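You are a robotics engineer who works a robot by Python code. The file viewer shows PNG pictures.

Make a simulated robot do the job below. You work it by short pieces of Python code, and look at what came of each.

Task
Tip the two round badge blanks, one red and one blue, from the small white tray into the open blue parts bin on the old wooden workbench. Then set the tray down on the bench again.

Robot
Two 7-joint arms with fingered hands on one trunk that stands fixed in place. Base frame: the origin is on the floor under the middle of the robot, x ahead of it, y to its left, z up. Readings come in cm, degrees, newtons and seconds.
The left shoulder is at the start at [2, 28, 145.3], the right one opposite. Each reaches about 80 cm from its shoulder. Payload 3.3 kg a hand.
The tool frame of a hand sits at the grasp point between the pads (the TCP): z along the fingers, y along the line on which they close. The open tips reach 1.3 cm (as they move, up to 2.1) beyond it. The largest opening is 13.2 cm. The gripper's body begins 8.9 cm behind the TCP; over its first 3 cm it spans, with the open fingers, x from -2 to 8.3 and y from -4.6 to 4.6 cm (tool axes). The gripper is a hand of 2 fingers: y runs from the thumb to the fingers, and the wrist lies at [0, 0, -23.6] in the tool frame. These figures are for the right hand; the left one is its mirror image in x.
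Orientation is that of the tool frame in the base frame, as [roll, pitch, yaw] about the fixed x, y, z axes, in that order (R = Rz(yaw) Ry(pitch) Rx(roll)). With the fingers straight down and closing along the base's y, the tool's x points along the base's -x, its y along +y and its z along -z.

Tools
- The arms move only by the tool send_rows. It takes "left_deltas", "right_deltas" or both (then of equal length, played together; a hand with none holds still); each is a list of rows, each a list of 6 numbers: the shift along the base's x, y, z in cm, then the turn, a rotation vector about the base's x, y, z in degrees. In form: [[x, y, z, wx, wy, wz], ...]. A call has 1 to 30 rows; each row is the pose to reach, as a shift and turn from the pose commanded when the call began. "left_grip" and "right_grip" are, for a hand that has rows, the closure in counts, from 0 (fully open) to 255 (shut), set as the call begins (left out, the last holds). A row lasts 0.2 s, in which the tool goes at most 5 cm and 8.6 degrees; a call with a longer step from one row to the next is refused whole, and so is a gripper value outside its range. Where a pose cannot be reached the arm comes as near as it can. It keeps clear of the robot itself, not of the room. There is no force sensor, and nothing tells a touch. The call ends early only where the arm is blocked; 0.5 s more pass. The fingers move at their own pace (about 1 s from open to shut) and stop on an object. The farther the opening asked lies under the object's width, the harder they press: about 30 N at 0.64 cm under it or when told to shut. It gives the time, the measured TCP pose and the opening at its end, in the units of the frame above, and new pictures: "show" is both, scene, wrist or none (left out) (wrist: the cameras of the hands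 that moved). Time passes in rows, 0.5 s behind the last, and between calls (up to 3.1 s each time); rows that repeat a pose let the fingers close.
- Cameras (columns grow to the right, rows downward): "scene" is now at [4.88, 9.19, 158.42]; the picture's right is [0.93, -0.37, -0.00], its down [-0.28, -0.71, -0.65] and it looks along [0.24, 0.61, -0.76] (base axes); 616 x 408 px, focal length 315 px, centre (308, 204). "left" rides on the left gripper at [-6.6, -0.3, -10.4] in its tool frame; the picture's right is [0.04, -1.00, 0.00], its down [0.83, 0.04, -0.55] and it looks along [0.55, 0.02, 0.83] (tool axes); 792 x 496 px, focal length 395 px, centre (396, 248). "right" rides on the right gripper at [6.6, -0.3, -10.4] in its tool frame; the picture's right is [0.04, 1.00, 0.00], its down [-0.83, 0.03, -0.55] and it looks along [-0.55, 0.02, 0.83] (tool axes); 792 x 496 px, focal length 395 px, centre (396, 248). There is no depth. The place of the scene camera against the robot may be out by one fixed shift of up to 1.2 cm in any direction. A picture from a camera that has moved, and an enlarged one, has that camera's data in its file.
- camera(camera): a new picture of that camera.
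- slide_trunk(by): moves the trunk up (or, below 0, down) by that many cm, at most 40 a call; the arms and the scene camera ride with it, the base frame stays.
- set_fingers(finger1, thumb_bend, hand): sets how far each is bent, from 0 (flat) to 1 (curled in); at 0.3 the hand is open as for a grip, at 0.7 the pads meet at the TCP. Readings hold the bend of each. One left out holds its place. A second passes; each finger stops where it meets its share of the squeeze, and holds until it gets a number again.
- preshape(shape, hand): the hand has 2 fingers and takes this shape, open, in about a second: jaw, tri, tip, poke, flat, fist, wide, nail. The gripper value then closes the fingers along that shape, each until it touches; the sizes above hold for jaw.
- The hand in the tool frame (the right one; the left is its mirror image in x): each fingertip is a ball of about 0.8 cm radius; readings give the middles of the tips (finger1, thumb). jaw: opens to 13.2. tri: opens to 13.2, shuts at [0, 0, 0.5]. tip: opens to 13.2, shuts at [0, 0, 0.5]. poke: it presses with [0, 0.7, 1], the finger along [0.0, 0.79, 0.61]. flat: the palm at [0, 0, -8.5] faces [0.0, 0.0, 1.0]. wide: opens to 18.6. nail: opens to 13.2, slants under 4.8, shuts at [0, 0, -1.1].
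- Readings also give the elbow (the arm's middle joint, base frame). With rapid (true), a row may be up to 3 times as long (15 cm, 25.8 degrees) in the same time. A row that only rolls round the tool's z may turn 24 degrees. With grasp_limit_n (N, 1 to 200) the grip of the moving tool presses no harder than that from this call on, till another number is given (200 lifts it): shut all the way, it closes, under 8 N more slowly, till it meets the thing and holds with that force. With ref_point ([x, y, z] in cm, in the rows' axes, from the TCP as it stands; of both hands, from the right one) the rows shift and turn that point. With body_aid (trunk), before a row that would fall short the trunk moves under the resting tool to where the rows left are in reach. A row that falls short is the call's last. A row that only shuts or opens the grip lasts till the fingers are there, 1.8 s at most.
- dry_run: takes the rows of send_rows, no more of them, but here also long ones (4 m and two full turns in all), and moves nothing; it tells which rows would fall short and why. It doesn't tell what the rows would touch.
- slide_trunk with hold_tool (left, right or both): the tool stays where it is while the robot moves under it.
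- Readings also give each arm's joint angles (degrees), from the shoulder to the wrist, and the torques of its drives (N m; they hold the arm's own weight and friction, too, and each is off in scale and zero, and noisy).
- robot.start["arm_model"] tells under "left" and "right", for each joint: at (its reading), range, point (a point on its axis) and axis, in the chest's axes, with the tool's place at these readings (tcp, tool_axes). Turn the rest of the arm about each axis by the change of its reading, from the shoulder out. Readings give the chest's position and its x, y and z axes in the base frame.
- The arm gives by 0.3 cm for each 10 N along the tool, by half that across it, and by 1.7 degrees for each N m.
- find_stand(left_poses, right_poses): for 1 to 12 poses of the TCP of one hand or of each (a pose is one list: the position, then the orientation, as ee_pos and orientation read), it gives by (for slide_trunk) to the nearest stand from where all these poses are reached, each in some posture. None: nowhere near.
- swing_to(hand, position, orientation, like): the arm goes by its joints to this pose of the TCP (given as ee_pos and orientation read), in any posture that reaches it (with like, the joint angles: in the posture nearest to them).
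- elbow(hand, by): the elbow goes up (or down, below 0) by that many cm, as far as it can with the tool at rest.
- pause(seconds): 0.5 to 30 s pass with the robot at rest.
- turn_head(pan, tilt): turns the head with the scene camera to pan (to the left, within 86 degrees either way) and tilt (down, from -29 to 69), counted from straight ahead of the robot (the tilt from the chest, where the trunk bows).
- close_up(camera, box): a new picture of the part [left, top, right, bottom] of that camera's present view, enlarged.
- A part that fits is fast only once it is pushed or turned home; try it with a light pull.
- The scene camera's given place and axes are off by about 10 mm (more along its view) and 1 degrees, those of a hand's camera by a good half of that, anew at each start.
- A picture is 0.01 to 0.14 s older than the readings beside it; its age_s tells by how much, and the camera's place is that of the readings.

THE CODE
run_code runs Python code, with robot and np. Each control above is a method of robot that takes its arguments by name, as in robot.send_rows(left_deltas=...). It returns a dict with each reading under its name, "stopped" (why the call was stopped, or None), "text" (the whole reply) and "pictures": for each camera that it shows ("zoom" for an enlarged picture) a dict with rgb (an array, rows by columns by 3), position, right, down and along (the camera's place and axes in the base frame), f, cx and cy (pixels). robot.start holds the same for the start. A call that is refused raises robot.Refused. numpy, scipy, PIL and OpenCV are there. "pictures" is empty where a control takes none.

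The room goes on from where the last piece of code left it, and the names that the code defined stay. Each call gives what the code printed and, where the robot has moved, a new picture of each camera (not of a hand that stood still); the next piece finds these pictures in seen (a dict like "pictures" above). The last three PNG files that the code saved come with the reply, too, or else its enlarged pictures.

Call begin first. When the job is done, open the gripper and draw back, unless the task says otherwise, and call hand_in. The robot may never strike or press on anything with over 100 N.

Request:
begin()

```text
The code runs in /workdir/runs/start0.
t: 0.0
left_ee_pos: [26.7, 35.94, 135.6]
left_orientation: [179.9, -0.1, -180.0]
left_finger_gap: 13.19
left_shape: jaw
left_bend: [0.3, 0.3]
left_fingertips: [[0.0, 7.37, 0.5], [0.03, -7.49, 0.49]]
left_joint angles: [-6.2, 138.0, 29.9, 127.6, -67.5, 46.8, -116.5]
left_joint torques: [5.92, 5.76, 3.53, -3.27, 0.07, -0.05, 0.03]
left_elbow: [6.92, 46.63, 167.52]
right_ee_pos: [34.66, 1.67, 142.81]
right_orientation: [-179.9, 0.0, 180.0]
right_finger_gap: 13.18
right_shape: jaw
right_bend: [0.3, 0.3]
right_fingertips: [[-0.01, 7.42, 0.47], [-0.02, -7.35, 0.51]]
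right_joint angles: [154.6, -19.7, -131.4, 68.7, -35.3, 77.9, 106.5]
right_joint torques: [9.36, 7.13, 0.21, -4.67, -0.01, 0.05, -0.01]
right_elbow: [15.02, -16.19, 168.64]
trunk travel left (down, up): [-73.4, 2.7]
chest position: [0.36, 0.26, 145.27]
chest axes: [[1.0, -0.0002, -0.0025], [0.0002, 1.0, -0.002], [0.0025, 0.002, 1.0]]
head pan, tilt: [68.5, 49.3]
at 0 s; pictures: scene, right, left
```

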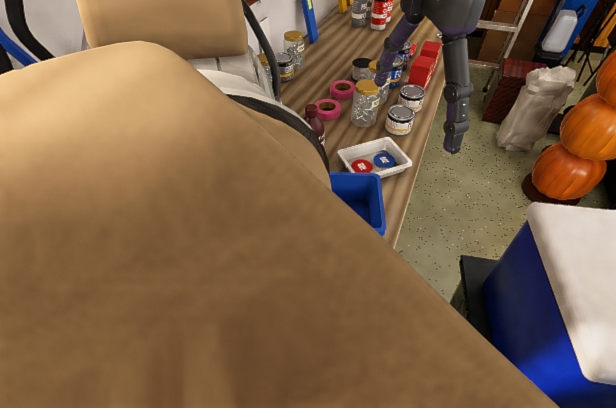

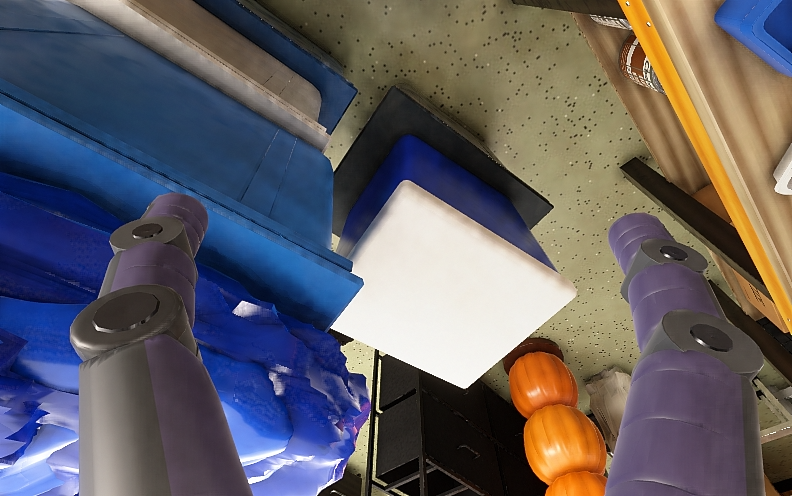

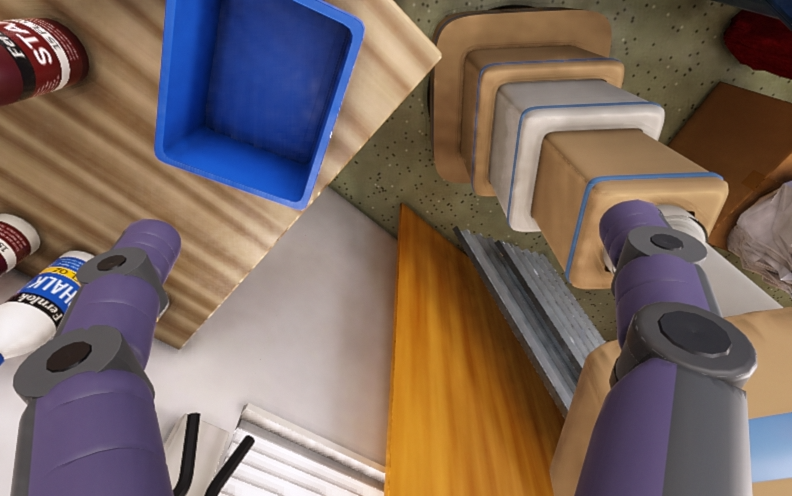

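```python
import pprint
s=robot.start
for k,v in s.items():
    if k not in('pictures','text'): print(k, v)
for k,p in s['pictures'].items():
    print(k,{a:b for a,b in p.items() if a!='rgb'})
r=robot.close_up(camera='scene',box=[300,110,450,250])
print(r['text'])
```

```text
stopped None
t 0.0
left_ee_pos [26.7, 35.94, 135.6]
left_orientation [179.9, -0.1, -180.0]
left_finger_gap 13.19
left_shape jaw
left_bend [0.3, 0.3]
left_fingertips [[0.0, 7.37, 0.5], [0.03, -7.49, 0.49]]
left_joint angles [-6.2, 138.0, 29.9, 127.6, -67.5, 46.8, -116.5]
left_joint torques [5.92, 5.76, 3.53, -3.27, 0.07, -0.05, 0.03]
left_elbow [6.92, 46.63, 167.52]
right_ee_pos [34.66, 1.67, 142.81]
right_orientation [-179.9, 0.0, 180.0]
right_finger_gap 13.18
right_shape jaw
right_bend [0.3, 0.3]
right_fingertips [[-0.01, 7.42, 0.47], [-0.02, -7.35, 0.51]]
right_joint angles [154.6, -19.7, -131.4, 68.7, -35.3, 77.9, 106.5]
right_joint torques [9.36, 7.13, 0.21, -4.67, -0.01, 0.05, -0.01]
right_elbow [15.02, -16.19, 168.64]
trunk travel left (down, up) [-73.4, 2.7]
chest position [0.36, 0.26, 145.27]
chest axes [[1.0, -0.0002, -0.0025], [0.0002, 1.0, -0.002], [0.0025, 0.002, 1.0]]
head pan, tilt [68.5, 49.3]
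arm_model {'left': {'at': [-6.21, 137.95, 29.88, 127.64, -67.46, 46.76, -116.5], 'range': [[-66.0, 170.0], [-23.0, 147.0], [-147.0, 147.0], [2.0, 144.0], [-84.0, 84.0], [-115.0, 115.0], [-172.0, 172.0]], 'point': [[1.65, 21.12, 0.14], [1.65, 27.73, 0.15], [2.33, 33.57, 6.61], [6.47, 46.14, 22.37], [21.32, 33.11, 19.25], [25.96, 35.43, 14.43], [25.98, 35.44, 8.93]], 'axis': [[0.0, -1.0, -0.002], [0.9944, 0.0002, -0.1057], [-0.0785, -0.6683, -0.7398], [0.4339, 0.6451, -0.6289], [-0.6103, -0.303, -0.7319], [-0.4458, 0.8951, 0.0012], [-0.004, -0.0033, 1.0]], 'slides': [False, False, False, False, False, False, False], 'tcp': [26.05, 35.5, -9.21], 'tool_axes': [[-1.0, 0.0004, -0.004], [0.0004, 1.0, 0.0033], [0.004, 0.0033, -1.0]]}, 'right': {'at': [154.56, -19.73, -131.43, 68.72, -35.27, 77.92, 106.46], 'range': [[-66.0, 170.0], [-23.0, 147.0], [-147.0, 147.0], [2.0, 144.0], [-84.0, 84.0], [-115.0, 115.0], [-172.0, 172.0]], 'point': [[1.65, -21.71, 0.05], [1.65, -28.31, 0.04], [5.16, -25.38, 7.48], [14.75, -16.53, 23.4], [27.24, -0.92, 22.88], [33.88, 1.05, 21.43], [33.9, 1.06, 15.93]], 'axis': [[0.0, -1.0, -0.002], [0.9041, 0.0009, -0.4273], [0.4023, 0.3358, 0.8517], [-0.7733, 0.6226, 0.1197], [0.1969, 0.0564, 0.9788], [-0.2834, 0.959, 0.0018], [0.0038, 0.003, -1.0]], 'slides': [False, False, False, False, False, False, False], 'tcp': [33.97, 1.12, -2.21], 'tool_axes': [[-1.0, 0.0001, -0.0038], [0.0, 1.0, 0.003], [0.0038, 0.003, -1.0]]}}
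scene {'position': array([  4.88,   9.19, 158.42]), 'right': array([ 0.9303, -0.3668, -0.0015]), 'down': array([-0.2796, -0.7063, -0.6503]), 'along': array([ 0.2375,  0.6054, -0.7597]), 'f': 314.7, 'cx': 308.0, 'cy': 204.0, 'age_s': 0.046}
right {'position': array([ 27.97,   1.59, 153.12]), 'right': array([-0.0415,  0.9992, -0.    ]), 'down': array([0.8337, 0.0346, 0.5511]), 'along': array([ 0.5507,  0.0229, -0.8344]), 'f': 394.6, 'cx': 396.0, 'cy': 248.0, 'age_s': 0.03}
left {'position': array([ 33.17,  35.76, 145.86]), 'right': array([-0.0413, -0.9991,  0.0011]), 'down': array([-0.8318,  0.035 ,  0.5538]), 'along': array([-0.5535,  0.022 , -0.8326]), 'f': 394.6, 'cx': 396.0, 'cy': 248.0, 'age_s': 0.036}
2.91 times; it has an f, cx and cy of its own
at 0 s; pictures: 002_zoom.png
```

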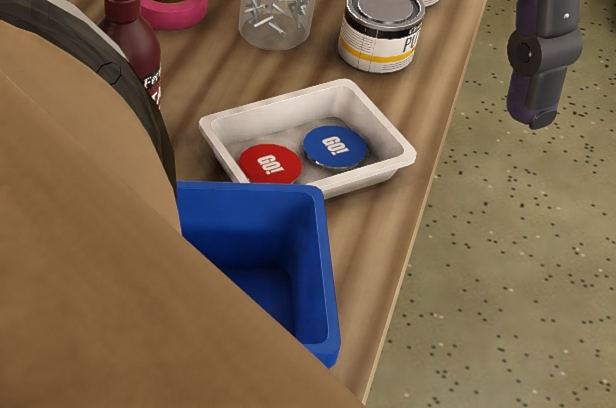

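```python
from scipy.spatial.transform import Rotation as Rot
from PIL import Image
import cv2
def ray(p,u,v):
    d=np.array(p['along'])+np.array(p['right'])*(u-p['cx'])/p['f']+np.array(p['down'])*(v-p['cy'])/p['f']
    return np.array(p['position'],float),d/np.linalg.norm(d)
def atz(p,u,v,z):
    o,d=ray(p,u,v); return o+d*(z-o[2])/d[2]
def tri(*obs):
    A=np.zeros((3,3));b=np.zeros(3);rs=[]
    for p,u,v in obs:
        o,d=ray(p,u,v);M=np.eye(3)-np.outer(d,d);A+=M;b+=M@o;rs.append((o,M))
    x=np.linalg.solve(A,b)
    return x.round(2),[round(float(np.linalg.norm(M@(x-o))),2) for o,M in rs]
def proj(p,X):
    d=np.array(X,float)-p['position'];z=d@p['along']
    return np.array([p['cx']+p['f']*(d@p['right'])/z,p['cy']+p['f']*(d@p['down'])/z])
def Rof(o): return Rot.from_euler('xyz',o,degrees=True)
S={'r':robot.start}
def pose(h='left'):
    r=S['r']; return np.array(r[h+'_ee_pos']),Rof(r[h+'_orientation'])
def brief(r,h='left'):
    print('stopped',r['stopped'],'t',r.get('t'))
    for k in ('ee_pos','orientation','finger_gap','joint angles','elbow','joint torques'):
        print(' ',k,r.get(h+'_'+k))
    print('  chest',r.get('chest position'))
def plan(p1,R1=None,h='left',step=3.0,astep=6.0,p0=None,R0=None):
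    if p0 is None: p0,R0=pose(h)
    dp=np.array(p1,float)-p0
    rv=np.zeros(3) if R1 is None else (R1*R0.inv()).as_rotvec(degrees=True)
    n=max(1,int(np.ceil(max(np.linalg.norm(dp)/step,np.linalg.norm(rv)/astep))))
    return [list(np.r_[dp*(i/n),rv*(i/n)]) for i in range(1,n+1)]
def go(p1,R1=None,h='left',step=3.0,astep=6.0,show='none',**kw):
    rows=plan(p1,R1,h,step,astep)
    assert len(rows)<=30,len(rows)
    a={h+'_deltas':rows}
    if show!='none': a['show']=show
    r=robot.send_rows(**a,**kw);S['r']=r;brief(r,h);return r
P0=robot.start['pictures']
print(tri((P0['scene'],383,175),(P0['right'],716,17)))
print(tri((P0['scene'],385,232),(P0['left'],363,22)))
print(tri((P0['scene'],385,232),(P0['right'],716,17)))
print(tri((P0['left'],363,22),(P0['right'],716,17)))
print(robot.dry_run(left_deltas=plan([50,48,135.6]))['text'])
```

```text
(array([ 27.8 ,  30.35, 123.17]), [6.4, 6.4])
(array([ 31.36,  37.8 , 108.2 ]), [0.97, 0.97])
(array([ 29.48,  33.46, 110.88]), [1.85, 1.85])
(array([29.75, 39.28, 99.35]), [0.44, 0.44])
left hand would fall short: row 6, 7, 8, 9 (row 6: joint 2, 5 at its end (1 is at the shoulder); short by 1.1 cm and 0.0 degrees; another posture of the arm reaches the last pose; with body_aid the robot looks for a place from which the rows are in reach)
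left fingertips at the last pose, as now bent (base frame): [[49.9, 55.4, 135.3], [49.9, 40.5, 135.3]]
at 0 s; pictures: scene
```

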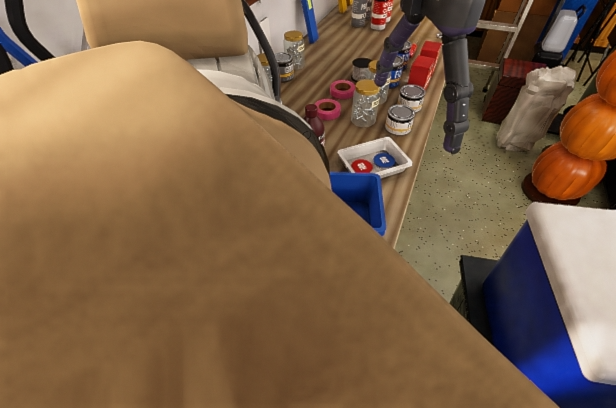

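```python
r=go([40,44,135.6],show='both')
P1=r['pictures']
```

```text
stopped None t 2.5
  ee_pos [39.79, 43.9, 135.74]
  orientation [-180.0, -0.1, -180.0]
  finger_gap 13.19
  joint angles [-32.5, 146.4, 28.0, 80.5, -78.4, 47.2, -154.3]
  elbow [17.59, 43.21, 165.09]
  joint torques [11.39, 5.29, 3.52, -3.26, 0.05, 0.01, 0.02]
  chest [0.49, 0.25, 145.09]
at 2 s; pictures: scene, left
```

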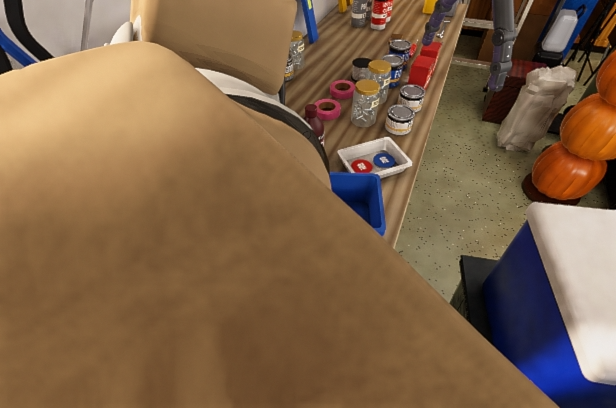

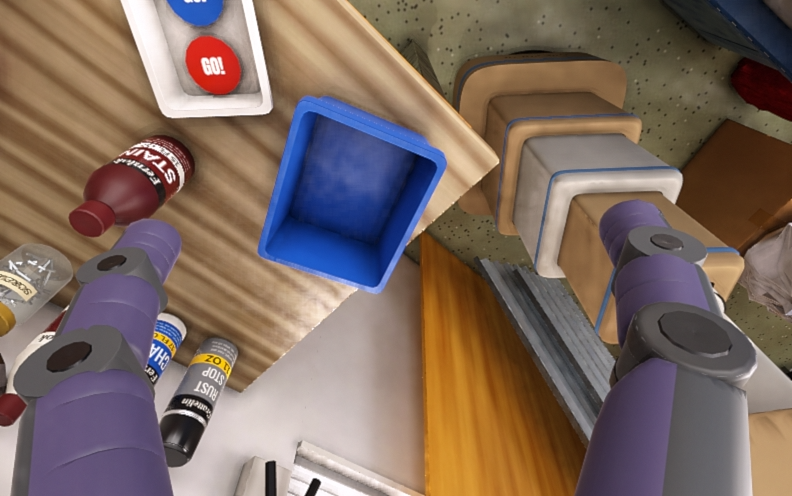

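```python
L0=P0['left'];L1=P1['left'];Sc=P1['scene']
print('bin c1',tri((L0,364,23),(L1,446,157)))
print('bin c2',tri((L0,302,209),(L1,377,293)))
print('bin c3',tri((L0,156,157),(L1,258,253)))
print('bench corner',tri((L0,441,55),(L1,499,161)))
print('bench corner2',tri((L0,181,349),(L1,241,392)))
print('red',tri((Sc,362,166),(L1,213,65)))
print('tray c',tri((Sc,337,151),(L1,164,117)))
r=robot.close_up(camera='left',box=[80,0,480,300])
```

```text
bin c1 (array([ 30.4 ,  38.8 , 104.34]), [0.05, 0.05])
bin c2 (array([ 11.85,  47.63, 104.89]), [0.03, 0.03])
bin c3 (array([ 18.81,  62.3 , 104.71]), [0.08, 0.08])
bench corner (array([26.33, 30.83, 96.01]), [0.0, 0.0])
bench corner2 (array([-21.68,  78.19,  94.91]), [0.03, 0.03])
red (array([ 40.57,  62.05, 101.81]), [0.62, 0.62])
tray c (array([ 36.03,  67.94, 103.7 ]), [0.49, 0.49])
at 2 s; pictures: 007_zoom.png
```

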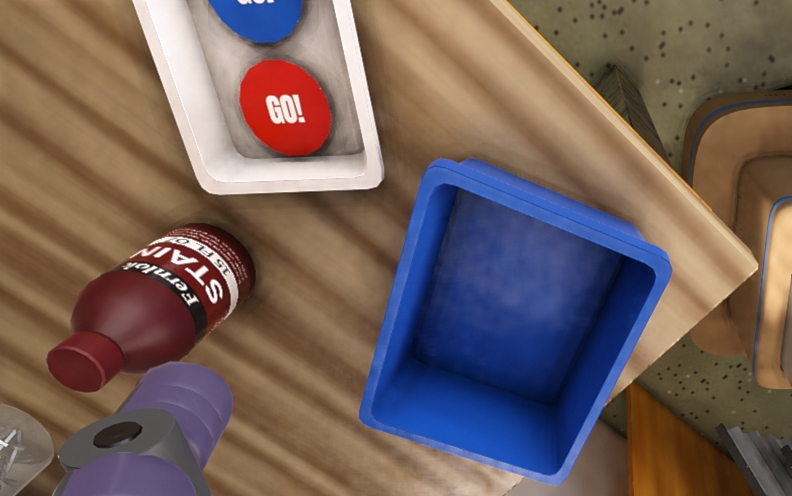

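```python
for z in (99,100,101):
    print(z,[atz(L1,*q,z).round(1) for q in [(164,117),(273,113)]],[atz(Sc,*q,z).round(1) for q in [(337,151),(389,137),(412,164)]])
for q in [(301,96),(446,157),(377,293),(258,253)]: print(atz(L1,*q,104.6).round(1))
print('bottle',atz(L1,165,165,96).round(1), atz(L1,90,217,113).round(1))
print('edge',atz(L1,499,161,96).round(1), atz(L1,345,0,96).round(1))
AM=robot.start['arm_model']
def chestT(r=None):
    r=r or S['r']
    return np.array(r['chest position'],float),np.array(r['chest axes'],float).T
def fk(q,h='left',chest=None,full=False):
    m=AM[h];R=np.eye(3);t=np.zeros(3);pts=[]
    for i in range(7):
        a=np.array(m['axis'][i]);a=a/np.linalg.norm(a);p=np.array(m['point'][i])
        pts.append(R@p+t)
        Ri=Rot.from_rotvec(a*np.radians(q[i]-m['at'][i])).as_matrix()
        t=t+R@(p-Ri@p);R=R@Ri
    tcp=R@np.array(m['tcp'])+t;Rt=R@np.array(m['tool_axes']).T
    c,C=chest or chestT()
    out=(c+C@tcp,C@Rt)
    if full: return out+(np.array([c+C@p for p in pts]),)
    return out
print(fk(S['r']['left_joint angles'],full=True))
print(S['r']['chest axes'])
```

```text
99 [array([34.6, 71.2, 99. ]), array([34.5, 58.4, 99. ])] [array([38.8, 72.3, 99. ]), array([56.2, 72.4, 99. ]), array([55.8, 59.5, 99. ])]
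100 [array([ 34.8,  70.6, 100. ]), array([ 34.8,  58.1, 100. ])] [array([ 38.2,  71.2, 100. ]), array([ 55.3,  71.3, 100. ]), array([ 55. ,  58.7, 100. ])]
101 [array([ 35.1,  70. , 101. ]), array([ 35. ,  57.8, 101. ])] [array([ 37.6,  70.2, 101. ]), array([ 54.5,  70.3, 101. ]), array([ 54.1,  57.8, 101. ])]
[ 37.4  53.5 104.6]
[ 30.5  38.9 104.6]
[ 11.6  47.7 104.6]
[ 18.8  62.3 104.6]
bottle [27.6 75.1 96. ] [ 29.2  73.4 113. ]
edge [26.3 30.8 96. ] [45.1 49.1 96. ]
(array([ 39.52874328,  43.60245877, 135.83756469]), array([[-1.00000944e+00,  2.72003878e-03,  4.27827920e-04],
       [ 2.70072095e-03,  1.00000305e+00,  1.41258765e-03],
       [-4.25320967e-04,  1.41213942e-03, -1.00001968e+00]]), array([[  2.140448  ,  21.370294  , 145.180368  ],
       [  2.13905488,  27.98031503, 145.17682463],
       [  6.04709493,  32.81750381, 151.3111129 ],
       [ 17.68333992,  42.98774157, 164.90126762],
       [ 37.24992663,  38.88902848, 164.27680162],
       [ 39.51779194,  43.57659469, 159.47799554],
       [ 39.52354215,  43.57669052, 153.97791281]]))
[[1.0, 0.0, -0.0032], [0.0, 1.0, -0.0021], [0.0032, 0.0021, 1.0]]
at 2 s; pictures: none, as the robot has not moved
```

```python
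from scipy.optimize import least_squares
RG=np.array(AM['left']['range'])
def ik(p,R,q0,h='left',chest=None,w=0.002):
    Rm=R.as_matrix();rg=np.array(AM[h]['range'])
    def f(q):
        t,M=fk(q,h,chest)
        e=Rot.from_matrix(M@Rm.T).as_rotvec(degrees=True)
        return np.r_[t-p,0.3*e,w*(q-q0)]
    q0=np.clip(np.array(q0,float),rg[:,0]+.01,rg[:,1]-.01)
    s=least_squares(f,q0,bounds=(rg[:,0],rg[:,1]),max_nfev=60)
    return s.x,np.linalg.norm(s.fun[:6])
def marg(q): return np.minimum(q-RG[:,0],RG[:,1]-q).min()
def sols(p,R,h='left',chest=None,n=25,seed=0):
    rng=np.random.default_rng(seed);out=[]
    for i in range(n):
        q,e=ik(np.array(p,float),R,rng.uniform(RG[:,0],RG[:,1]),h,chest)
        if e<0.1: out.append((marg(q),q,fk(q,h,chest,True)[2][3]))
    out.sort(key=lambda a:-a[0]);return out
Rd=Rof([180,0,180])
def rx(a): return Rot.from_euler('x',a,degrees=True)
def ry(a): return Rot.from_euler('y',a,degrees=True)
def rz(a): return Rot.from_euler('z',a,degrees=True)
np.set_printoptions(precision=2,suppress=True,linewidth=160)
def ch(z): return (np.array([0.5,0.25,z]),np.eye(3))
import time;t0=time.time()
Rv=rx(15)*ry(-35)*Rd
print(Rv.as_matrix())
for z in (145,130):
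    print('z',z)
    for m,q,e in sols([44,60,120],Rv,chest=ch(z),n=14): print(round(m),q.round(),e.round())
print(time.time()-t0)
print(robot.dry_run(left_deltas=plan([44,60,122],Rv))['text'])
```

```text
[[-0.82  0.    0.57]
 [ 0.15  0.97  0.21]
 [-0.55  0.26 -0.79]]
z 145
2 [ 137.   33.  145.  102.   19.   -8. -137.] [ 20.  45. 161.]
1 [ 18.  74.  -1.  95. -72. -29. 171.] [  7.  56. 139.]
0 [  89.    6.   87.   92.   84.  -38. -100.] [ 31.  34. 145.]
0 [ 18.  76.  -3.  95. -71. -28. 172.] [  7.  56. 139.]
0 [ -26.  101.   12.  100.  -43.  -14. -172.] [  7.  56. 150.]
z 130
10 [  -5.  122.    1.   98.  -49.    7. -162.] [  6.  53. 145.]
5 [ 161.   25.  142.  101.    9.   15. -136.] [ 13.  42. 154.]
0 [ 163.   73. -147.   94.  -72.   -3. -172.] [  7.  55. 139.]
0 [ 163.   73. -147.   94.  -72.   -3. -172.] [  7.  55. 139.]
0 [ -17.  107.   33.   94.  -72.   -3. -172.] [  7.  55. 139.]
0 [ 116.    6.   85.   91.   84.  -11. -103.] [ 28.  34. 143.]
2.836174726486206
every row is in reach
left fingertips at the last pose, as now bent (base frame): [[44.4, 67.3, 123.6], [44.4, 52.9, 119.7]]
at 2 s; pictures: scene
```

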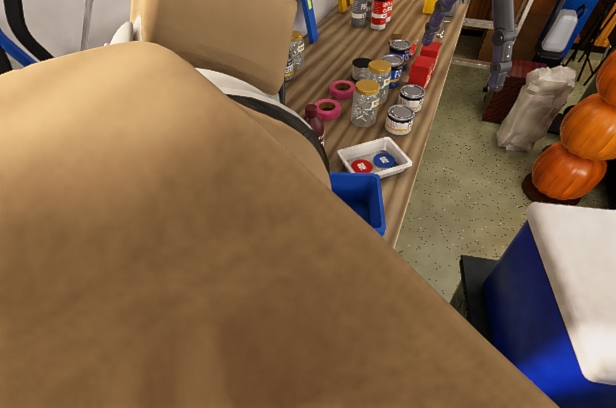

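```python
r=go([44,60,122],Rv,show='both')
P2=r['pictures']
```

```text
stopped None t 5.1
  ee_pos [44.04, 60.22, 122.25]
  orientation [162.1, 33.6, 170.2]
  finger_gap 13.19
  joint angles [-19.1, 102.8, 9.4, 100.9, -47.2, -12.4, -170.0]
  elbow [6.88, 56.2, 150.92]
  joint torques [7.22, 11.29, 6.2, -0.95, 0.75, -0.23, 0.08]
  chest [0.35, 0.43, 145.06]
at 5 s; pictures: scene, left
```

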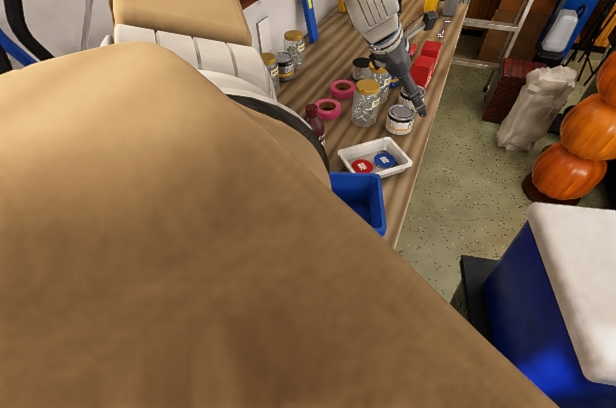

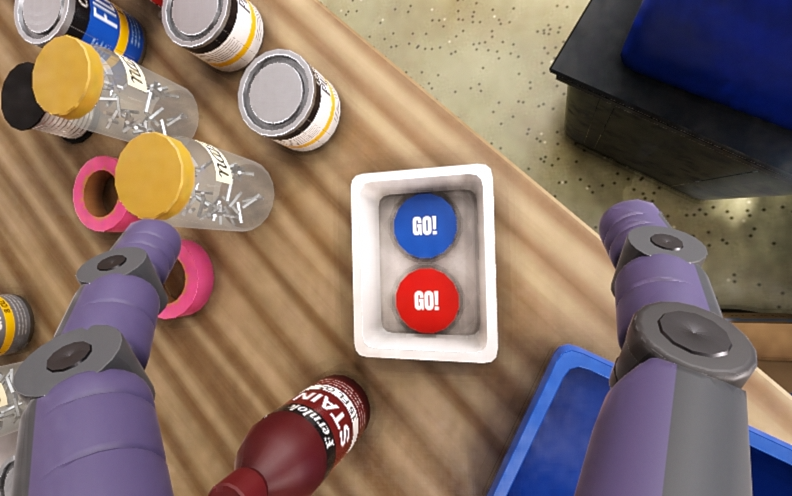

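```python
L2=P2['left']
z=robot.close_up(camera='left',box=[265,160,585,370])['pictures']['zoom'];Z2=z
print('red',tri((L2,427.5,300.5),(L1,213,65)))
print('c -x+y',tri((L2,354,357),(L1,163,118)))
print('c -x-y',tri((L2,498,363),(L1,274,114)))
print('bin c4',tri((L2,561,342),(L1,301,95)))
print('bottle top',tri((L2,238,490),(L1,89,219)))
for zz in (99,100,101):
    print(zz,[atz(L2,*q,zz).round(1) for q in [(354,357),(498,363),(492,163),(350,175)]])
print({a:b for a,b in z.items() if a!='rgb'})
```

```text
red (array([39.58, 64.38, 97.74]), [0.09, 0.09])
c -x+y (array([34.48, 71.18, 99.36]), [0.08, 0.08])
c -x-y (array([34.52, 58.14, 99.61]), [0.02, 0.02])
bin c4 (array([ 37.37,  53.65, 104.  ]), [0.04, 0.04])
bottle top (array([ 28.11,  75.15, 111.08]), [0.18, 0.18])
99 [array([34.3, 71.3, 99. ]), array([34.3, 58.2, 99. ]), array([51.5, 58.1, 99. ]), array([51.6, 71.3, 99. ])]
100 [array([ 34.6,  70.9, 100. ]), array([ 34.6,  58.1, 100. ]), array([ 51.2,  58. , 100. ]), array([ 51.3,  70.8, 100. ])]
101 [array([ 34.8,  70.5, 101. ]), array([ 34.9,  58.1, 101. ]), array([ 51.,  58., 101.]), array([ 51.1,  70.4, 101. ])]
{'position': array([ 43.58,  56.81, 133.81]), 'right': array([-0.03, -0.96, -0.28]), 'down': array([-1.  ,  0.03, -0.01]), 'along': array([ 0.02,  0.28, -0.96]), 'f': 932.1, 'cx': 327.5, 'cy': 207.8, 'age_s': 0.02}
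at 5 s; pictures: 012_zoom.png
```

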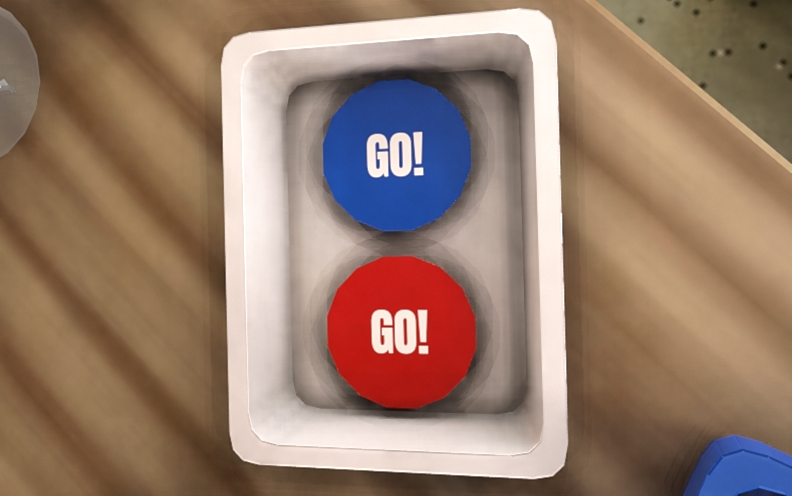

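```python
r=robot.send_rows(left_deltas=[[0]*6]*3,left_grip=190,show='wrist');S['r']=r;brief(r);print(r['left_fingertips'],r['left_bend'])
Image.fromarray(r['pictures']['left']['rgb']).save('a.png')
r=robot.send_rows(left_deltas=[[0]*6]*3,left_grip=250,show='wrist');S['r']=r;brief(r);print(r['left_fingertips'],r['left_bend'])
```

```text
stopped None t 7.4
  ee_pos [44.03, 60.19, 122.22]
  orientation [162.1, 33.4, 170.1]
  finger_gap 3.15
  joint angles [-19.2, 102.9, 9.5, 100.9, -47.2, -12.4, -170.0]
  elbow [6.88, 56.2, 150.92]
  joint torques [7.24, 11.35, 6.27, -0.88, 0.83, -0.3, 0.05]
  chest [0.36, 0.39, 145.06]
[[0.0, 2.47, 0.68], [-0.01, -2.52, 0.47]] [0.6, 0.6]
stopped None t 9.0
  ee_pos [44.03, 60.19, 122.22]
  orientation [162.1, 33.4, 170.1]
  finger_gap 0.22
  joint angles [-19.2, 102.9, 9.5, 100.9, -47.2, -12.4, -170.0]
  elbow [6.88, 56.2, 150.92]
  joint torques [7.29, 11.32, 6.24, -0.87, 0.82, -0.3, 0.05]
  chest [0.36, 0.39, 145.06]
[[0.07, 0.87, 0.43], [0.03, -1.04, 0.5]] [0.69, 0.69]
at 9 s; pictures: scene, left, a.png
```

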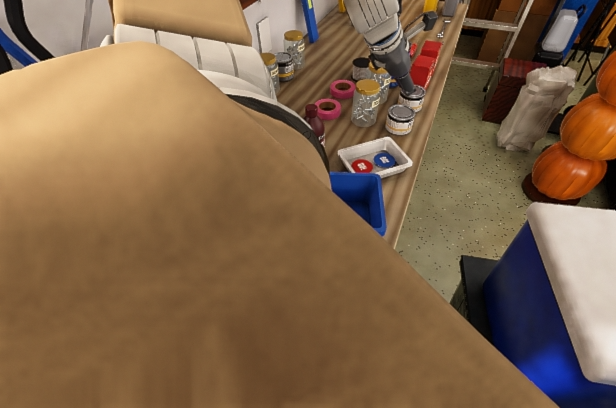

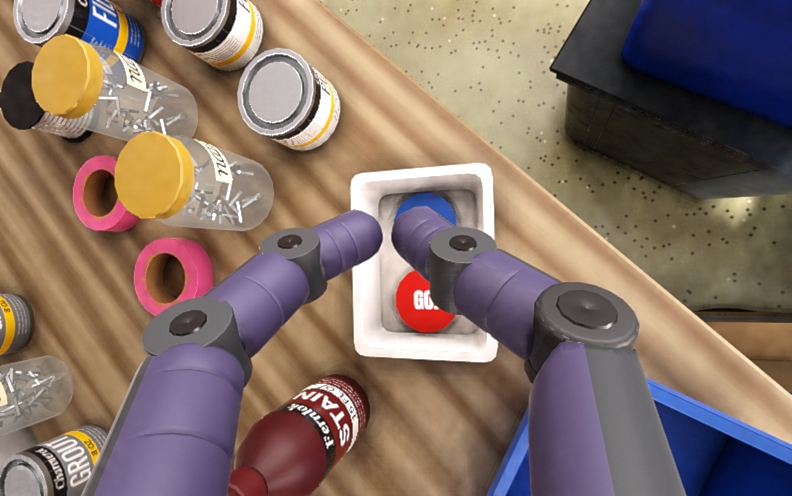

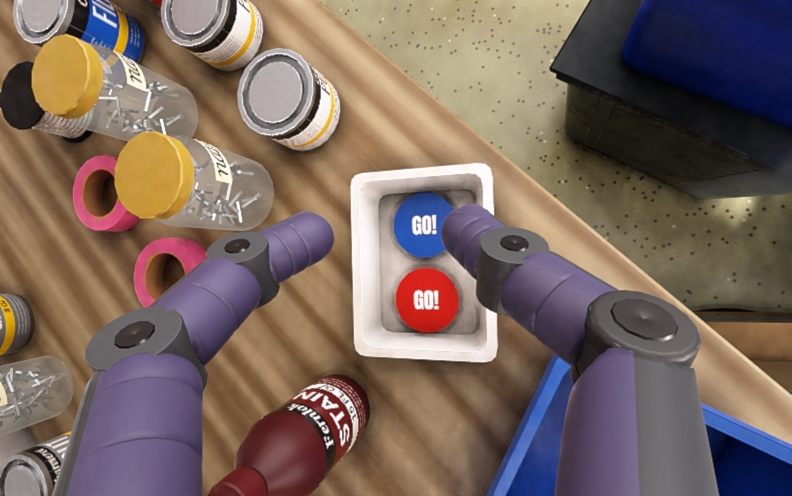

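```python
AX=np.array(AM['left']['axis']);AX/=np.linalg.norm(AX,axis=1)[:,None];PT=np.array(AM['left']['point']);Q0=np.array(AM['left']['at'])
TC=np.array(AM['left']['tcp']);TA=np.array(AM['left']['tool_axes']).T
KS=[np.array([[0,-a[2],a[1]],[a[2],0,-a[0]],[-a[1],a[0],0]]) for a in AX]
def fkj(q,cz):
    R=np.eye(3);t=np.array([0.5,0.25,cz]);P=[];A=[]
    for i in range(7):
        P.append(R@PT[i]+t);A.append(R@AX[i]);th=np.radians(q[i]-Q0[i]);K=KS[i]
        Ri=np.eye(3)+np.sin(th)*K+(1-np.cos(th))*K@K
        t=t+R@(PT[i]-Ri@PT[i]);R=R@Ri
    p=R@TC+t;P=np.array(P);A=np.array(A)
    J=np.vstack([np.cross(A,p-P).T,20*A.T])
    return p,R@TA,J,P
MID=RG.mean(1);HALF=(RG[:,1]-RG[:,0])/2
def ik2(p,Rm,q,cz,it=25):
    q=np.array(q,float)
    for k in range(it):
        t,M,J,P=fkj(q,cz)
        e=np.r_[p-t,20*Rot.from_matrix(Rm@M.T).as_rotvec()]
        lo=np.maximum(q-RG[:,0],.5);hi=np.maximum(RG[:,1]-q,.5)
        g=np.clip(300/lo**2-300/hi**2,-3,3) if k<it-4 else np.zeros(7)
        W=np.diag(np.clip(np.minimum(lo,hi)/20,0.05,1))
        Jp=W@J.T@np.linalg.inv(J@W@J.T+0.5*np.eye(6))
        dq=np.degrees(Jp@e)+(np.eye(7)-Jp@J)@g
        m=np.abs(dq).max()
        if m>15:dq*=15/m
        q=np.clip(q+dq,RG[:,0],RG[:,1])
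    t,M,J,P=fkj(q,cz)
    return q,np.linalg.norm(np.r_[p-t,20*Rot.from_matrix(Rm@M.T).as_rotvec()]),P
def sols2(p,R,cz,n=10):
    rng=np.random.default_rng(1);out=[]
    for i in range(n):
        q,e,P=ik2(np.array(p,float),R.as_matrix(),rng.uniform(RG[:,0],RG[:,1]),cz,40)
        if e<0.2 and not any(np.abs(q-o[1]).max()<25 for o in out): out.append((marg(q),q,P[3]))
    out.sort(key=lambda a:-a[0]);return out
G=np.array([43,59.2,98.4])
def Rg(phi,flip,lean=17): return rx(lean)*ry(-phi)*Rd*rz(180*flip)
t0=time.time()
for cz in (135,125):
  for phi,flip in [(10,1),(20,1),(0,0),(20,0),(35,0),(50,0)]:
    print(cz,phi,flip)
    for m,q,e in sols2(G,Rg(phi,flip),cz): print('   ',round(m),q.round(),e.round())
print(time.time()-t0)
```

```text
135 10 1
    26 [ 85.   3. 103.  72.  57.  -6. 104.] [ 31.  32. 132.]
    22 [  92.   60. -115.   71.  -62.  -10.   11.] [ 19.  52. 135.]
    19 [  28.   25.   10.   76.   41.  -96. -151.] [ 17.  41. 114.]
    13 [ 75.  61. -85.  67. -71. -21.   2.] [ 18.  52. 131.]
135 20 1
    33 [  89.   70. -111.   84.  -51.  -19.    9.] [ 14.  54. 134.]
    25 [ 86.   2. 107.  83.  55. -21.  95.] [ 31.  32. 132.]
    23 [ 59.  71. -69.  82. -61. -27.  -0.] [ 13.  55. 130.]
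    21 [  23.   17.   27.   88.   28.  -90. -151.] [ 15.  38. 111.]
    4 [-62. 132.   4.  88. -20.  -5.  35.] [ 21.  50. 142.]
135 0 0
    20 [ 95.  11. 127.  63.  40.  24. -85.] [ 30.  36. 136.]
    18 [ 82.   8.  97.  52.  66.   6. -61.] [ 30.  35. 131.]
    2 [ 73.  47. -69.  38. -82. -30. 167.] [ 23.  47. 130.]
135 20 0
    21 [ 98.   9. 126.  86.  39. -12. -98.] [ 31.  35. 138.]
    18 [ 74.  -0.  88.  80.  66. -32. -73.] [ 30.  31. 127.]
    8 [ 28.  57. -11.  77. -76. -46. 162.] [ 12.  52. 122.]
    4 [ -62.  132.    3.   89.  -19.   -5. -144.] [ 21.  49. 142.]
135 35 0
    20 [  95.   13.  127.   93.   47.  -35. -109.] [ 30.  37. 136.]
    12 [  1.  70.  -8.  93. -43. -32. 160.] [  5.  55. 125.]
    7 [ -59.  123.   -5.   96.    1.  -21. -156.] [ 17.  52. 141.]
135 50 0
    19 [  86.   21.  128.   90.   63.  -55. -124.] [ 28.  40. 132.]
    6 [  55.   86. -103.   96.    9.  -21.  166.] [  6.  57. 132.]
125 10 1
    22 [101.   2. 102.  80.  62.   5.  94.] [ 31.  32. 130.]
    14 [-50. 133.  15.  83. -49.  11.  28.] [ 19.  49. 136.]
    13 [ 116.   59. -129.   77.  -71.   -2.   14.] [ 18.  52. 131.]
    2 [  34.   31.   13.   87.   18. -113. -133.] [ 18.  43. 106.]
125 20 1
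    23 [101.   1. 103.  91.  61. -10.  85.] [ 31.  31. 130.]
    19 [119.  10. 128.  95.  34.   1.  69.] [ 28.  35. 137.]
    18 [ 119.   71. -129.   90.  -65.  -12.   14.] [ 13.  55. 129.]
    17 [-40. 130.   2.  95. -35.   1.  31.] [ 16.  50. 138.]
    10 [ 99.  73. -99.  88. -74. -18.   9.] [ 13.  55. 126.]
    6 [  28.   29.   16.   95.   36. -109. -150.] [ 16.  43. 104.]
125 0 0
    20 [112.   9. 127.  72.  37.  33. -94.] [ 29.  35. 134.]
    19 [100.   6. 103.  63.  65.  20. -74.] [ 30.  34. 129.]
125 20 0
    22 [ 117.    8.  125.   95.   38.    0. -108.] [ 28.  34. 137.]
    19 [ 98.   1.  99.  90.  65. -12. -93.] [ 31.  31. 129.]
125 35 0
    22 [ 118.   15.  125.  103.   46.  -21. -122.] [ 27.  38. 137.]
    17 [ -33.  130.  -20.  106.   -5.  -13. -151.] [ 14.  51. 139.]
    4 [ 10.  66.  12.  99. -77. -37. 168.] [  7.  55. 115.]
125 50 0
    19 [ 116.   28.  128.  105.   62.  -35. -144.] [ 25.  44. 134.]
    12 [ -43.  133.  -36.  108.   35.  -25. -160.] [ 16.  50. 137.]
    4 [  93.   98. -113.  109.  -20.  -22.  168.] [  1.  57. 124.]
3.2659599781036377
at 9 s; pictures: none, as the robot has not moved
```

```python
BC=np.array([24.6,50.55]);BU=np.array([0.904,-0.428]);BV=np.array([0.428,0.904])
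def dbin(p):
    d=p[:2]-BC;e=np.maximum([abs(d@BU)-10.4,abs(d@BV)-8.2,p[2]-104.6],0);return np.linalg.norm(e)
def dbot(p):
    return np.linalg.norm(np.maximum([np.linalg.norm(p[:2]-[28,75.2])-3.3,p[2]-112],0))
def dbench(p):
    d=p[:2]-[26.3,30.8];return np.linalg.norm(np.maximum([-(d@[0.716,0.698]),-(d@[-0.698,0.716]),p[2]-96],0))
def clear(p,M,P,cz):
    sp=[(p+M@np.array(a),r) for a,r in [((0,0,-6),4.5),((0,0,-11),5),((0,0,-17),4.5),((0,0,-23.6),5),((-6.6,0,-11),3)]]
    sp+=[(P[3]+(P[5]-P[3])*s,6) for s in (0,.33,.66)]
    c1=min(min(dbin(a),dbot(a),dbench(a))-r for a,r in sp)
    sh=np.array([2,28,cz]);c2=min(np.linalg.norm(a-sh)-r-9 for a,r in sp[:5])
    return c1,c2
def traypath(yaw,psi,amax=115,zl=107.5,back=2.5):
    # returns list of (TCP, R_tray)
    d=np.array([np.cos(np.radians(psi)),np.sin(np.radians(psi)),0]);ax=np.cross([0,0,1],d)
    lip={0:[8.45,5.4,1.1],180:[-8.45,5.4,1.1],90:[0,11.9,1.1]}.get(psi,[8.45*np.sign(d[0]),10,1.1]);lip=np.array(lip)
    out=[(G+[0,0,z],rz(0)) for z in (0,4,8,12)]
    dw=rz(yaw).apply(d);L=np.r_[BC-back*dw[:2],zl]
    p1=L+[0,0,4]-rz(yaw).apply(lip);p0=out[-1][0]
    n=max(5,int(abs(yaw)/12))
    out+=[(p0+(p1-p0)*i/n,rz(yaw*i/n)) for i in range(1,n+1)]
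    for a in np.linspace(0,amax,11)[1:]:
        R=rz(yaw)*Rot.from_rotvec(ax*a,degrees=True)
        out.append((L+[0,0,4*max(0,1-a/70)]-R.apply(lip),R))
    return out
def evalpath(path,R0,q,cz,verbose=False):
    mm=99;c1m=99;c2m=99;jump=0
    for p,Rt in path:
        M=(Rt*R0).as_matrix();q2,e,P=ik2(p,M,q,cz,10)
        if e>0.4: return None
        jump=max(jump,np.abs(q2-q).max());q=q2
        c1,c2=clear(p,M,P,cz);mm=min(mm,marg(q));c1m=min(c1m,c1);c2m=min(c2m,c2)
        if verbose: print(p.round(1),q.round(),P[3].round(),round(c1,1),round(c2,1))
    return mm,c1m,c2m,jump
t0=time.time();res=[]
for cz in (140,130):
  for phi,flip in [(10,1),(20,1),(20,0),(35,0),(50,0)]:
    R0=Rg(phi,flip)
    for m,q,e in sols2(G,R0,cz)[:3]:
      if m<6: continue
      for psi in (0,90,180):
        for yaw in ((-115,-70,-25,20,65,110,155) if psi!=90 else (-25,155)):
            v=evalpath(traypath(yaw,psi),R0,q,cz)
            if v: res.append((v,cz,phi,flip,q.round(),psi,yaw))
      if time.time()-t0>100: break
res.sort(key=lambda a:-min(a[0][0],3*a[0][1]+8,3*a[0][2]))
for a in res[:30]: print(np.round(a[0]),*a[1:])
print(time.time()-t0)
```

```text
[ 4. -1. 26. 28.] 130 20 0 [ 108.    9.  126.   91.   39.   -6. -104.] 180 110
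[ 1. -1. 26. 31.] 130 20 0 [ 87.   0.  96.  86.  66. -21. -86.] 180 110
[ 4. -3. 27. 29.] 130 10 1 [ 93.   2. 102.  77.  60.  -2.  99.] 180 110
[ 5. -3. 26. 29.] 130 20 1 [ 93.   2. 104.  88.  59. -16.  89.] 180 110
[ 2. -5. 11. 48.] 140 50 0 [ 31.  78. -83.  87.  14. -19. 163.] 180 -25
[ 4. -5. 20. 27.] 130 35 0 [ 107.   15.  127.   99.   47.  -28. -118.] 180 110
34.167956590652466
at 9 s; pictures: none, as the robot has not moved
```

```python
t0=time.time();res=[]
for cz in (145,132):
  for phi,flip in [(10,1),(20,0),(45,0)]:
    R0=Rg(phi,flip)
    for psi in (0,90,180):
        row=[]
        for yaw in ((-160,-115,-70,-25,20,65,110,155)):
            p,Rt=traypath(yaw,psi,110)[-1]
            s=sols2(p,Rt*R0,cz,5)
            row.append('%3d'%s[0][0] if s else '  -')
        print(cz,phi,flip,'psi',psi,row)
print(time.time()-t0)
```

```text
145 10 1 psi 0 [' 10', ' 19', '  0', '  9', '  -', '  -', '  -', '  -']
145 10 1 psi 90 ['  -', '  -', '  -', '  -', '  -', '  0', ' 10', '  9']
145 10 1 psi 180 ['  -', '  -', '  -', ' 20', ' 16', '  1', '  -', '  -']
145 20 0 psi 0 ['  2', '  2', '  -', '  2', '  -', '  -', '  -', ' 19']
145 20 0 psi 90 ['  -', '  -', '  -', '  -', ' 14', '  0', '  6', '  -']
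145 20 0 psi 180 ['  -', '  -', '  -', ' 19', ' 17', '  6', '  -', '  -']
145 45 0 psi 0 [' 12', '  -', '  -', '  0', '  -', '  -', '  -', ' 26']
145 45 0 psi 90 ['  8', '  -', '  -', '  0', '  3', '  4', '  -', '  -']
145 45 0 psi 180 ['  -', '  -', '  -', '  -', '  -', '  -', '  -', '  -']
132 10 1 psi 0 ['  1', '  -', '  3', '  -', '  -', '  -', '  -', ' 13']
132 10 1 psi 90 ['  -', '  4', '  -', '  -', ' 21', ' 12', '  -', '  -']
132 10 1 psi 180 ['  -', '  -', ' 12', '  3', ' 14', '  -', '  9', '  -']
132 20 0 psi 0 ['  5', '  -', '  -', '  -', '  -', '  -', '  -', ' 16']
132 20 0 psi 90 ['  -', '  -', '  -', '  -', ' 13', '  6', '  -', '  -']
132 20 0 psi 180 ['  -', '  -', '  7', ' 14', ' 20', '  9', ' 10', '  -']
132 45 0 psi 0 ['  7', '  -', '  -', '  -', '  4', '  -', ' 11', ' 28']
132 45 0 psi 90 [' 10', '  -', '  -', ' 10', ' 15', '  -', '  -', '  -']
132 45 0 psi 180 ['  -', '  -', '  8', ' 18', '  -', '  9', '  -', '  -']
20.762389659881592
at 9 s; pictures: none, as the robot has not moved
```

```python
import os;print(os.cpu_count())
TCEN=np.array([42.95,64.6,99.5])
def grasp(wall,phi,flip,lean=17):
    if wall=='y': return np.array([42.95,59.2,98.2]),rx(lean)*ry(-phi)*Rd*rz(180*flip)
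    return np.array([35.6,64.6,98.2]),ry(-lean)*rx(phi)*rz(90)*Rd*rz(180*flip)
def traypath2(Gp,yaw,psi,amax=110,zl=107.5,back=2.5):
    d=np.array([np.cos(np.radians(psi)),np.sin(np.radians(psi)),0]);ax=np.cross([0,0,1],d)
    lip=TCEN+[8.45*np.sign(round(d[0],3))*(1 if abs(d[0])>.99 else .9),6.5*np.sign(round(d[1],3))*(1 if abs(d[1])>.99 else .9),0]-Gp
    out=[(Gp+[0,0,z],rz(0),0) for z in (0,6,12)]
    dw=rz(yaw).apply(d);L=np.r_[BC-back*dw[:2],zl]
    p1=L+[0,0,4]-rz(yaw).apply(lip);p0=out[-1][0]
    n=max(4,int(abs(yaw)/15))
    out+=[(p0+(p1-p0)*i/n,rz(yaw*i/n),i/n) for i in range(1,n+1)]
    for a in np.linspace(0,amax,9)[1:]:
        R=rz(yaw)*Rot.from_rotvec(ax*a,degrees=True)
        out.append((L+[0,0,4*max(0,1-a/70)]-R.apply(lip),R,1))
    return out
def evalback(path,R0,q,czg,czp,verbose=False):
    mm=99;c1m=99;c2m=99;jump=0
    for k,(p,Rt,s) in enumerate(path[::-1]):
        cz=czg+(czp-czg)*s
        M=(Rt*R0).as_matrix();q2,e,P=ik2(p,M,q,cz,14)
        c1,c2=clear(p,M,P,cz)
        if verbose: print(round(cz),p.round(1),q2.round(),P[3].round(),round(c1,1),round(c2,1),round(e,2))
        if e>0.4: return None
        jump=max(jump,np.abs(q2-q).max());q=q2
        mm=min(mm,marg(q));c2m=min(c2m,c2)
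        if k<len(path)-1:c1m=min(c1m,c1)
    return mm,c1m,c2m,jump
import itertools
jobs=[]
for wall,phi,flip in [('y',-10,1),('y',10,1),('y',0,0),('y',25,0),('y',45,0),('x',0,0),('x',20,0),('x',40,0),('x',0,1),('x',-15,1)]:
    for psi in ((0,45,90,135,180) if wall=='y' else (-90,-45,0,45,90)):
        for yaw in range(-150,151,30):
            for cz in (145,132): jobs.append((wall,phi,flip,psi,yaw,cz))
RES=[];done=0
def work(T):
    global done
    t0=time.time()
    while done<len(jobs) and time.time()-t0<T:
        wall,phi,flip,psi,yaw,cz=jobs[done];done+=1
        Gp,R0=grasp(wall,phi,flip);path=traypath2(Gp,yaw,psi);p,Rt,_=path[-1]
        w=p-23.6*(Rt*R0).as_matrix()[:,2]
        if w[2]<106 or np.linalg.norm(w-[2,28,cz])>55: continue
        for m,q,e in sols2(p,Rt*R0,cz,4)[:2]:
            if m<4: continue
            v=evalback(path,R0,q,132,cz)
            if v: RES.append((v,jobs[done-1],q.round()))
    RES.sort(key=lambda a:-min(a[0][0],3*a[0][1]+8,3*a[0][2]))
    print(done,len(jobs))
    for a in RES[:25]: print(np.round(a[0]),*a[1:])
work(100)
```

```text
2
887 1100
[12.  1. 27. 17.] ('x', 0, 0, 45, -90, 132) [ 84. -10. 102.  56.  32. 104. -86.]
[ 9.  3. 28. 19.] ('y', 0, 0, 180, 120, 132) [ 71. -11. 100.  54.  48. 102.  74.]
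[ 9.  3. 19. 24.] ('y', 10, 1, 90, -120, 132) [ 90. -10. 117.  67.  27. 107. -37.]
[ 6.  4. 19. 31.] ('x', 20, 0, 45, -60, 132) [  91.    2.  112.   51.    9.  109. -104.]
[ 6.  4. 24. 32.] ('x', 20, 0, 45, -90, 145) [ 76. -11. 101.  53.  67.  81. -47.]
[ 5.  2. 25. 25.] ('y', 25, 0, 135, 150, 145) [ 57. -12. 104.  44.  14. 110. 101.]
[12. -1. 21. 28.] ('x', 0, 1, -90, -60, 145) [-41.  16.  30.  81.  13.  59. -55.]
[ 4.  1. 17. 23.] ('x', 0, 0, 0, -30, 145) [ 80.  -9. 124.  57.  31. 104. -23.]
[ 4.  3. 11. 41.] ('y', 10, 1, 45, -60, 145) [ 78.  -5. 132.  52.   6. 110.   3.]
[ 4.  1. 17. 25.] ('x', 0, 0, 0, -30, 132) [ 94. -14. 111.  70.  61. 104. -12.]
[ 3.  1. 18. 28.] ('x', 0, 0, 0, 150, 145) [ 113.  137. -136.   94.  -10.   66.   48.]
[ 3.  1. 25. 20.] ('x', 20, 0, 90, -150, 132) [ 81.  -8. 103.  53.  63.  90. -95.]
[ 3.  3. 20. 26.] ('y', 0, 0, 180, 60, 145) [  1. -18.   9.  79.  74.  40. 103.]
[ 3.  3. 12. 28.] ('y', 10, 1, 90, 30, 132) [ 102.  122. -122.   89.    1.   82.   69.]
[ 3.  3. 12. 38.] ('y', 10, 1, 90, 30, 132) [  99.  120. -130.   87.   32.   82.   90.]
[ 2.  2. 22. 27.] ('y', 25, 0, 135, 150, 132) [ 72. -18.  92.  65.  71. 102. 139.]
[ 2. -0. 30. 55.] ('x', 0, 1, -90, -120, 132) [-14.  56.  12.  46.  27. 104.  -2.]
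[ 2.  3. 27. 47.] ('y', 0, 0, 180, 90, 145) [ 51. -14.  91.  38.  71.  95. 114.]
[ 2.  4. 13. 36.] ('x', 20, 0, 45, 90, 145) [  93.  126. -133.   95.   -6.   75.    1.]
[ 2.  2. 14. 61.] ('x', 40, 0, 45, -60, 145) [ 87.   0. 114.  55.  61.  82. -47.]
[ 1.  3. 10. 40.] ('y', 10, 1, 45, -60, 132) [ 96. -12. 120.  72.  33. 108.  13.]
[ 1.  1.  9. 58.] ('y', 25, 0, 135, 30, 145) [-43.  -8.  39. 110. -10.  47. 162.]
[11. -2. 30. 16.] ('x', 0, 0, 90, -150, 132) [  67.   -8.   99.   47.   26.  103. -126.]
[ 1. -1. 21. 48.] ('x', 0, 1, -90, -60, 145) [-40.  29.   1.  71.  64.  51. -23.]
[ 1.  5.  9. 41.] ('y', -10, 1, 45, -120, 145) [-12. -19.  -0. 108.  77.  31.  31.]
at 9 s; pictures: none, as the robot has not moved
```

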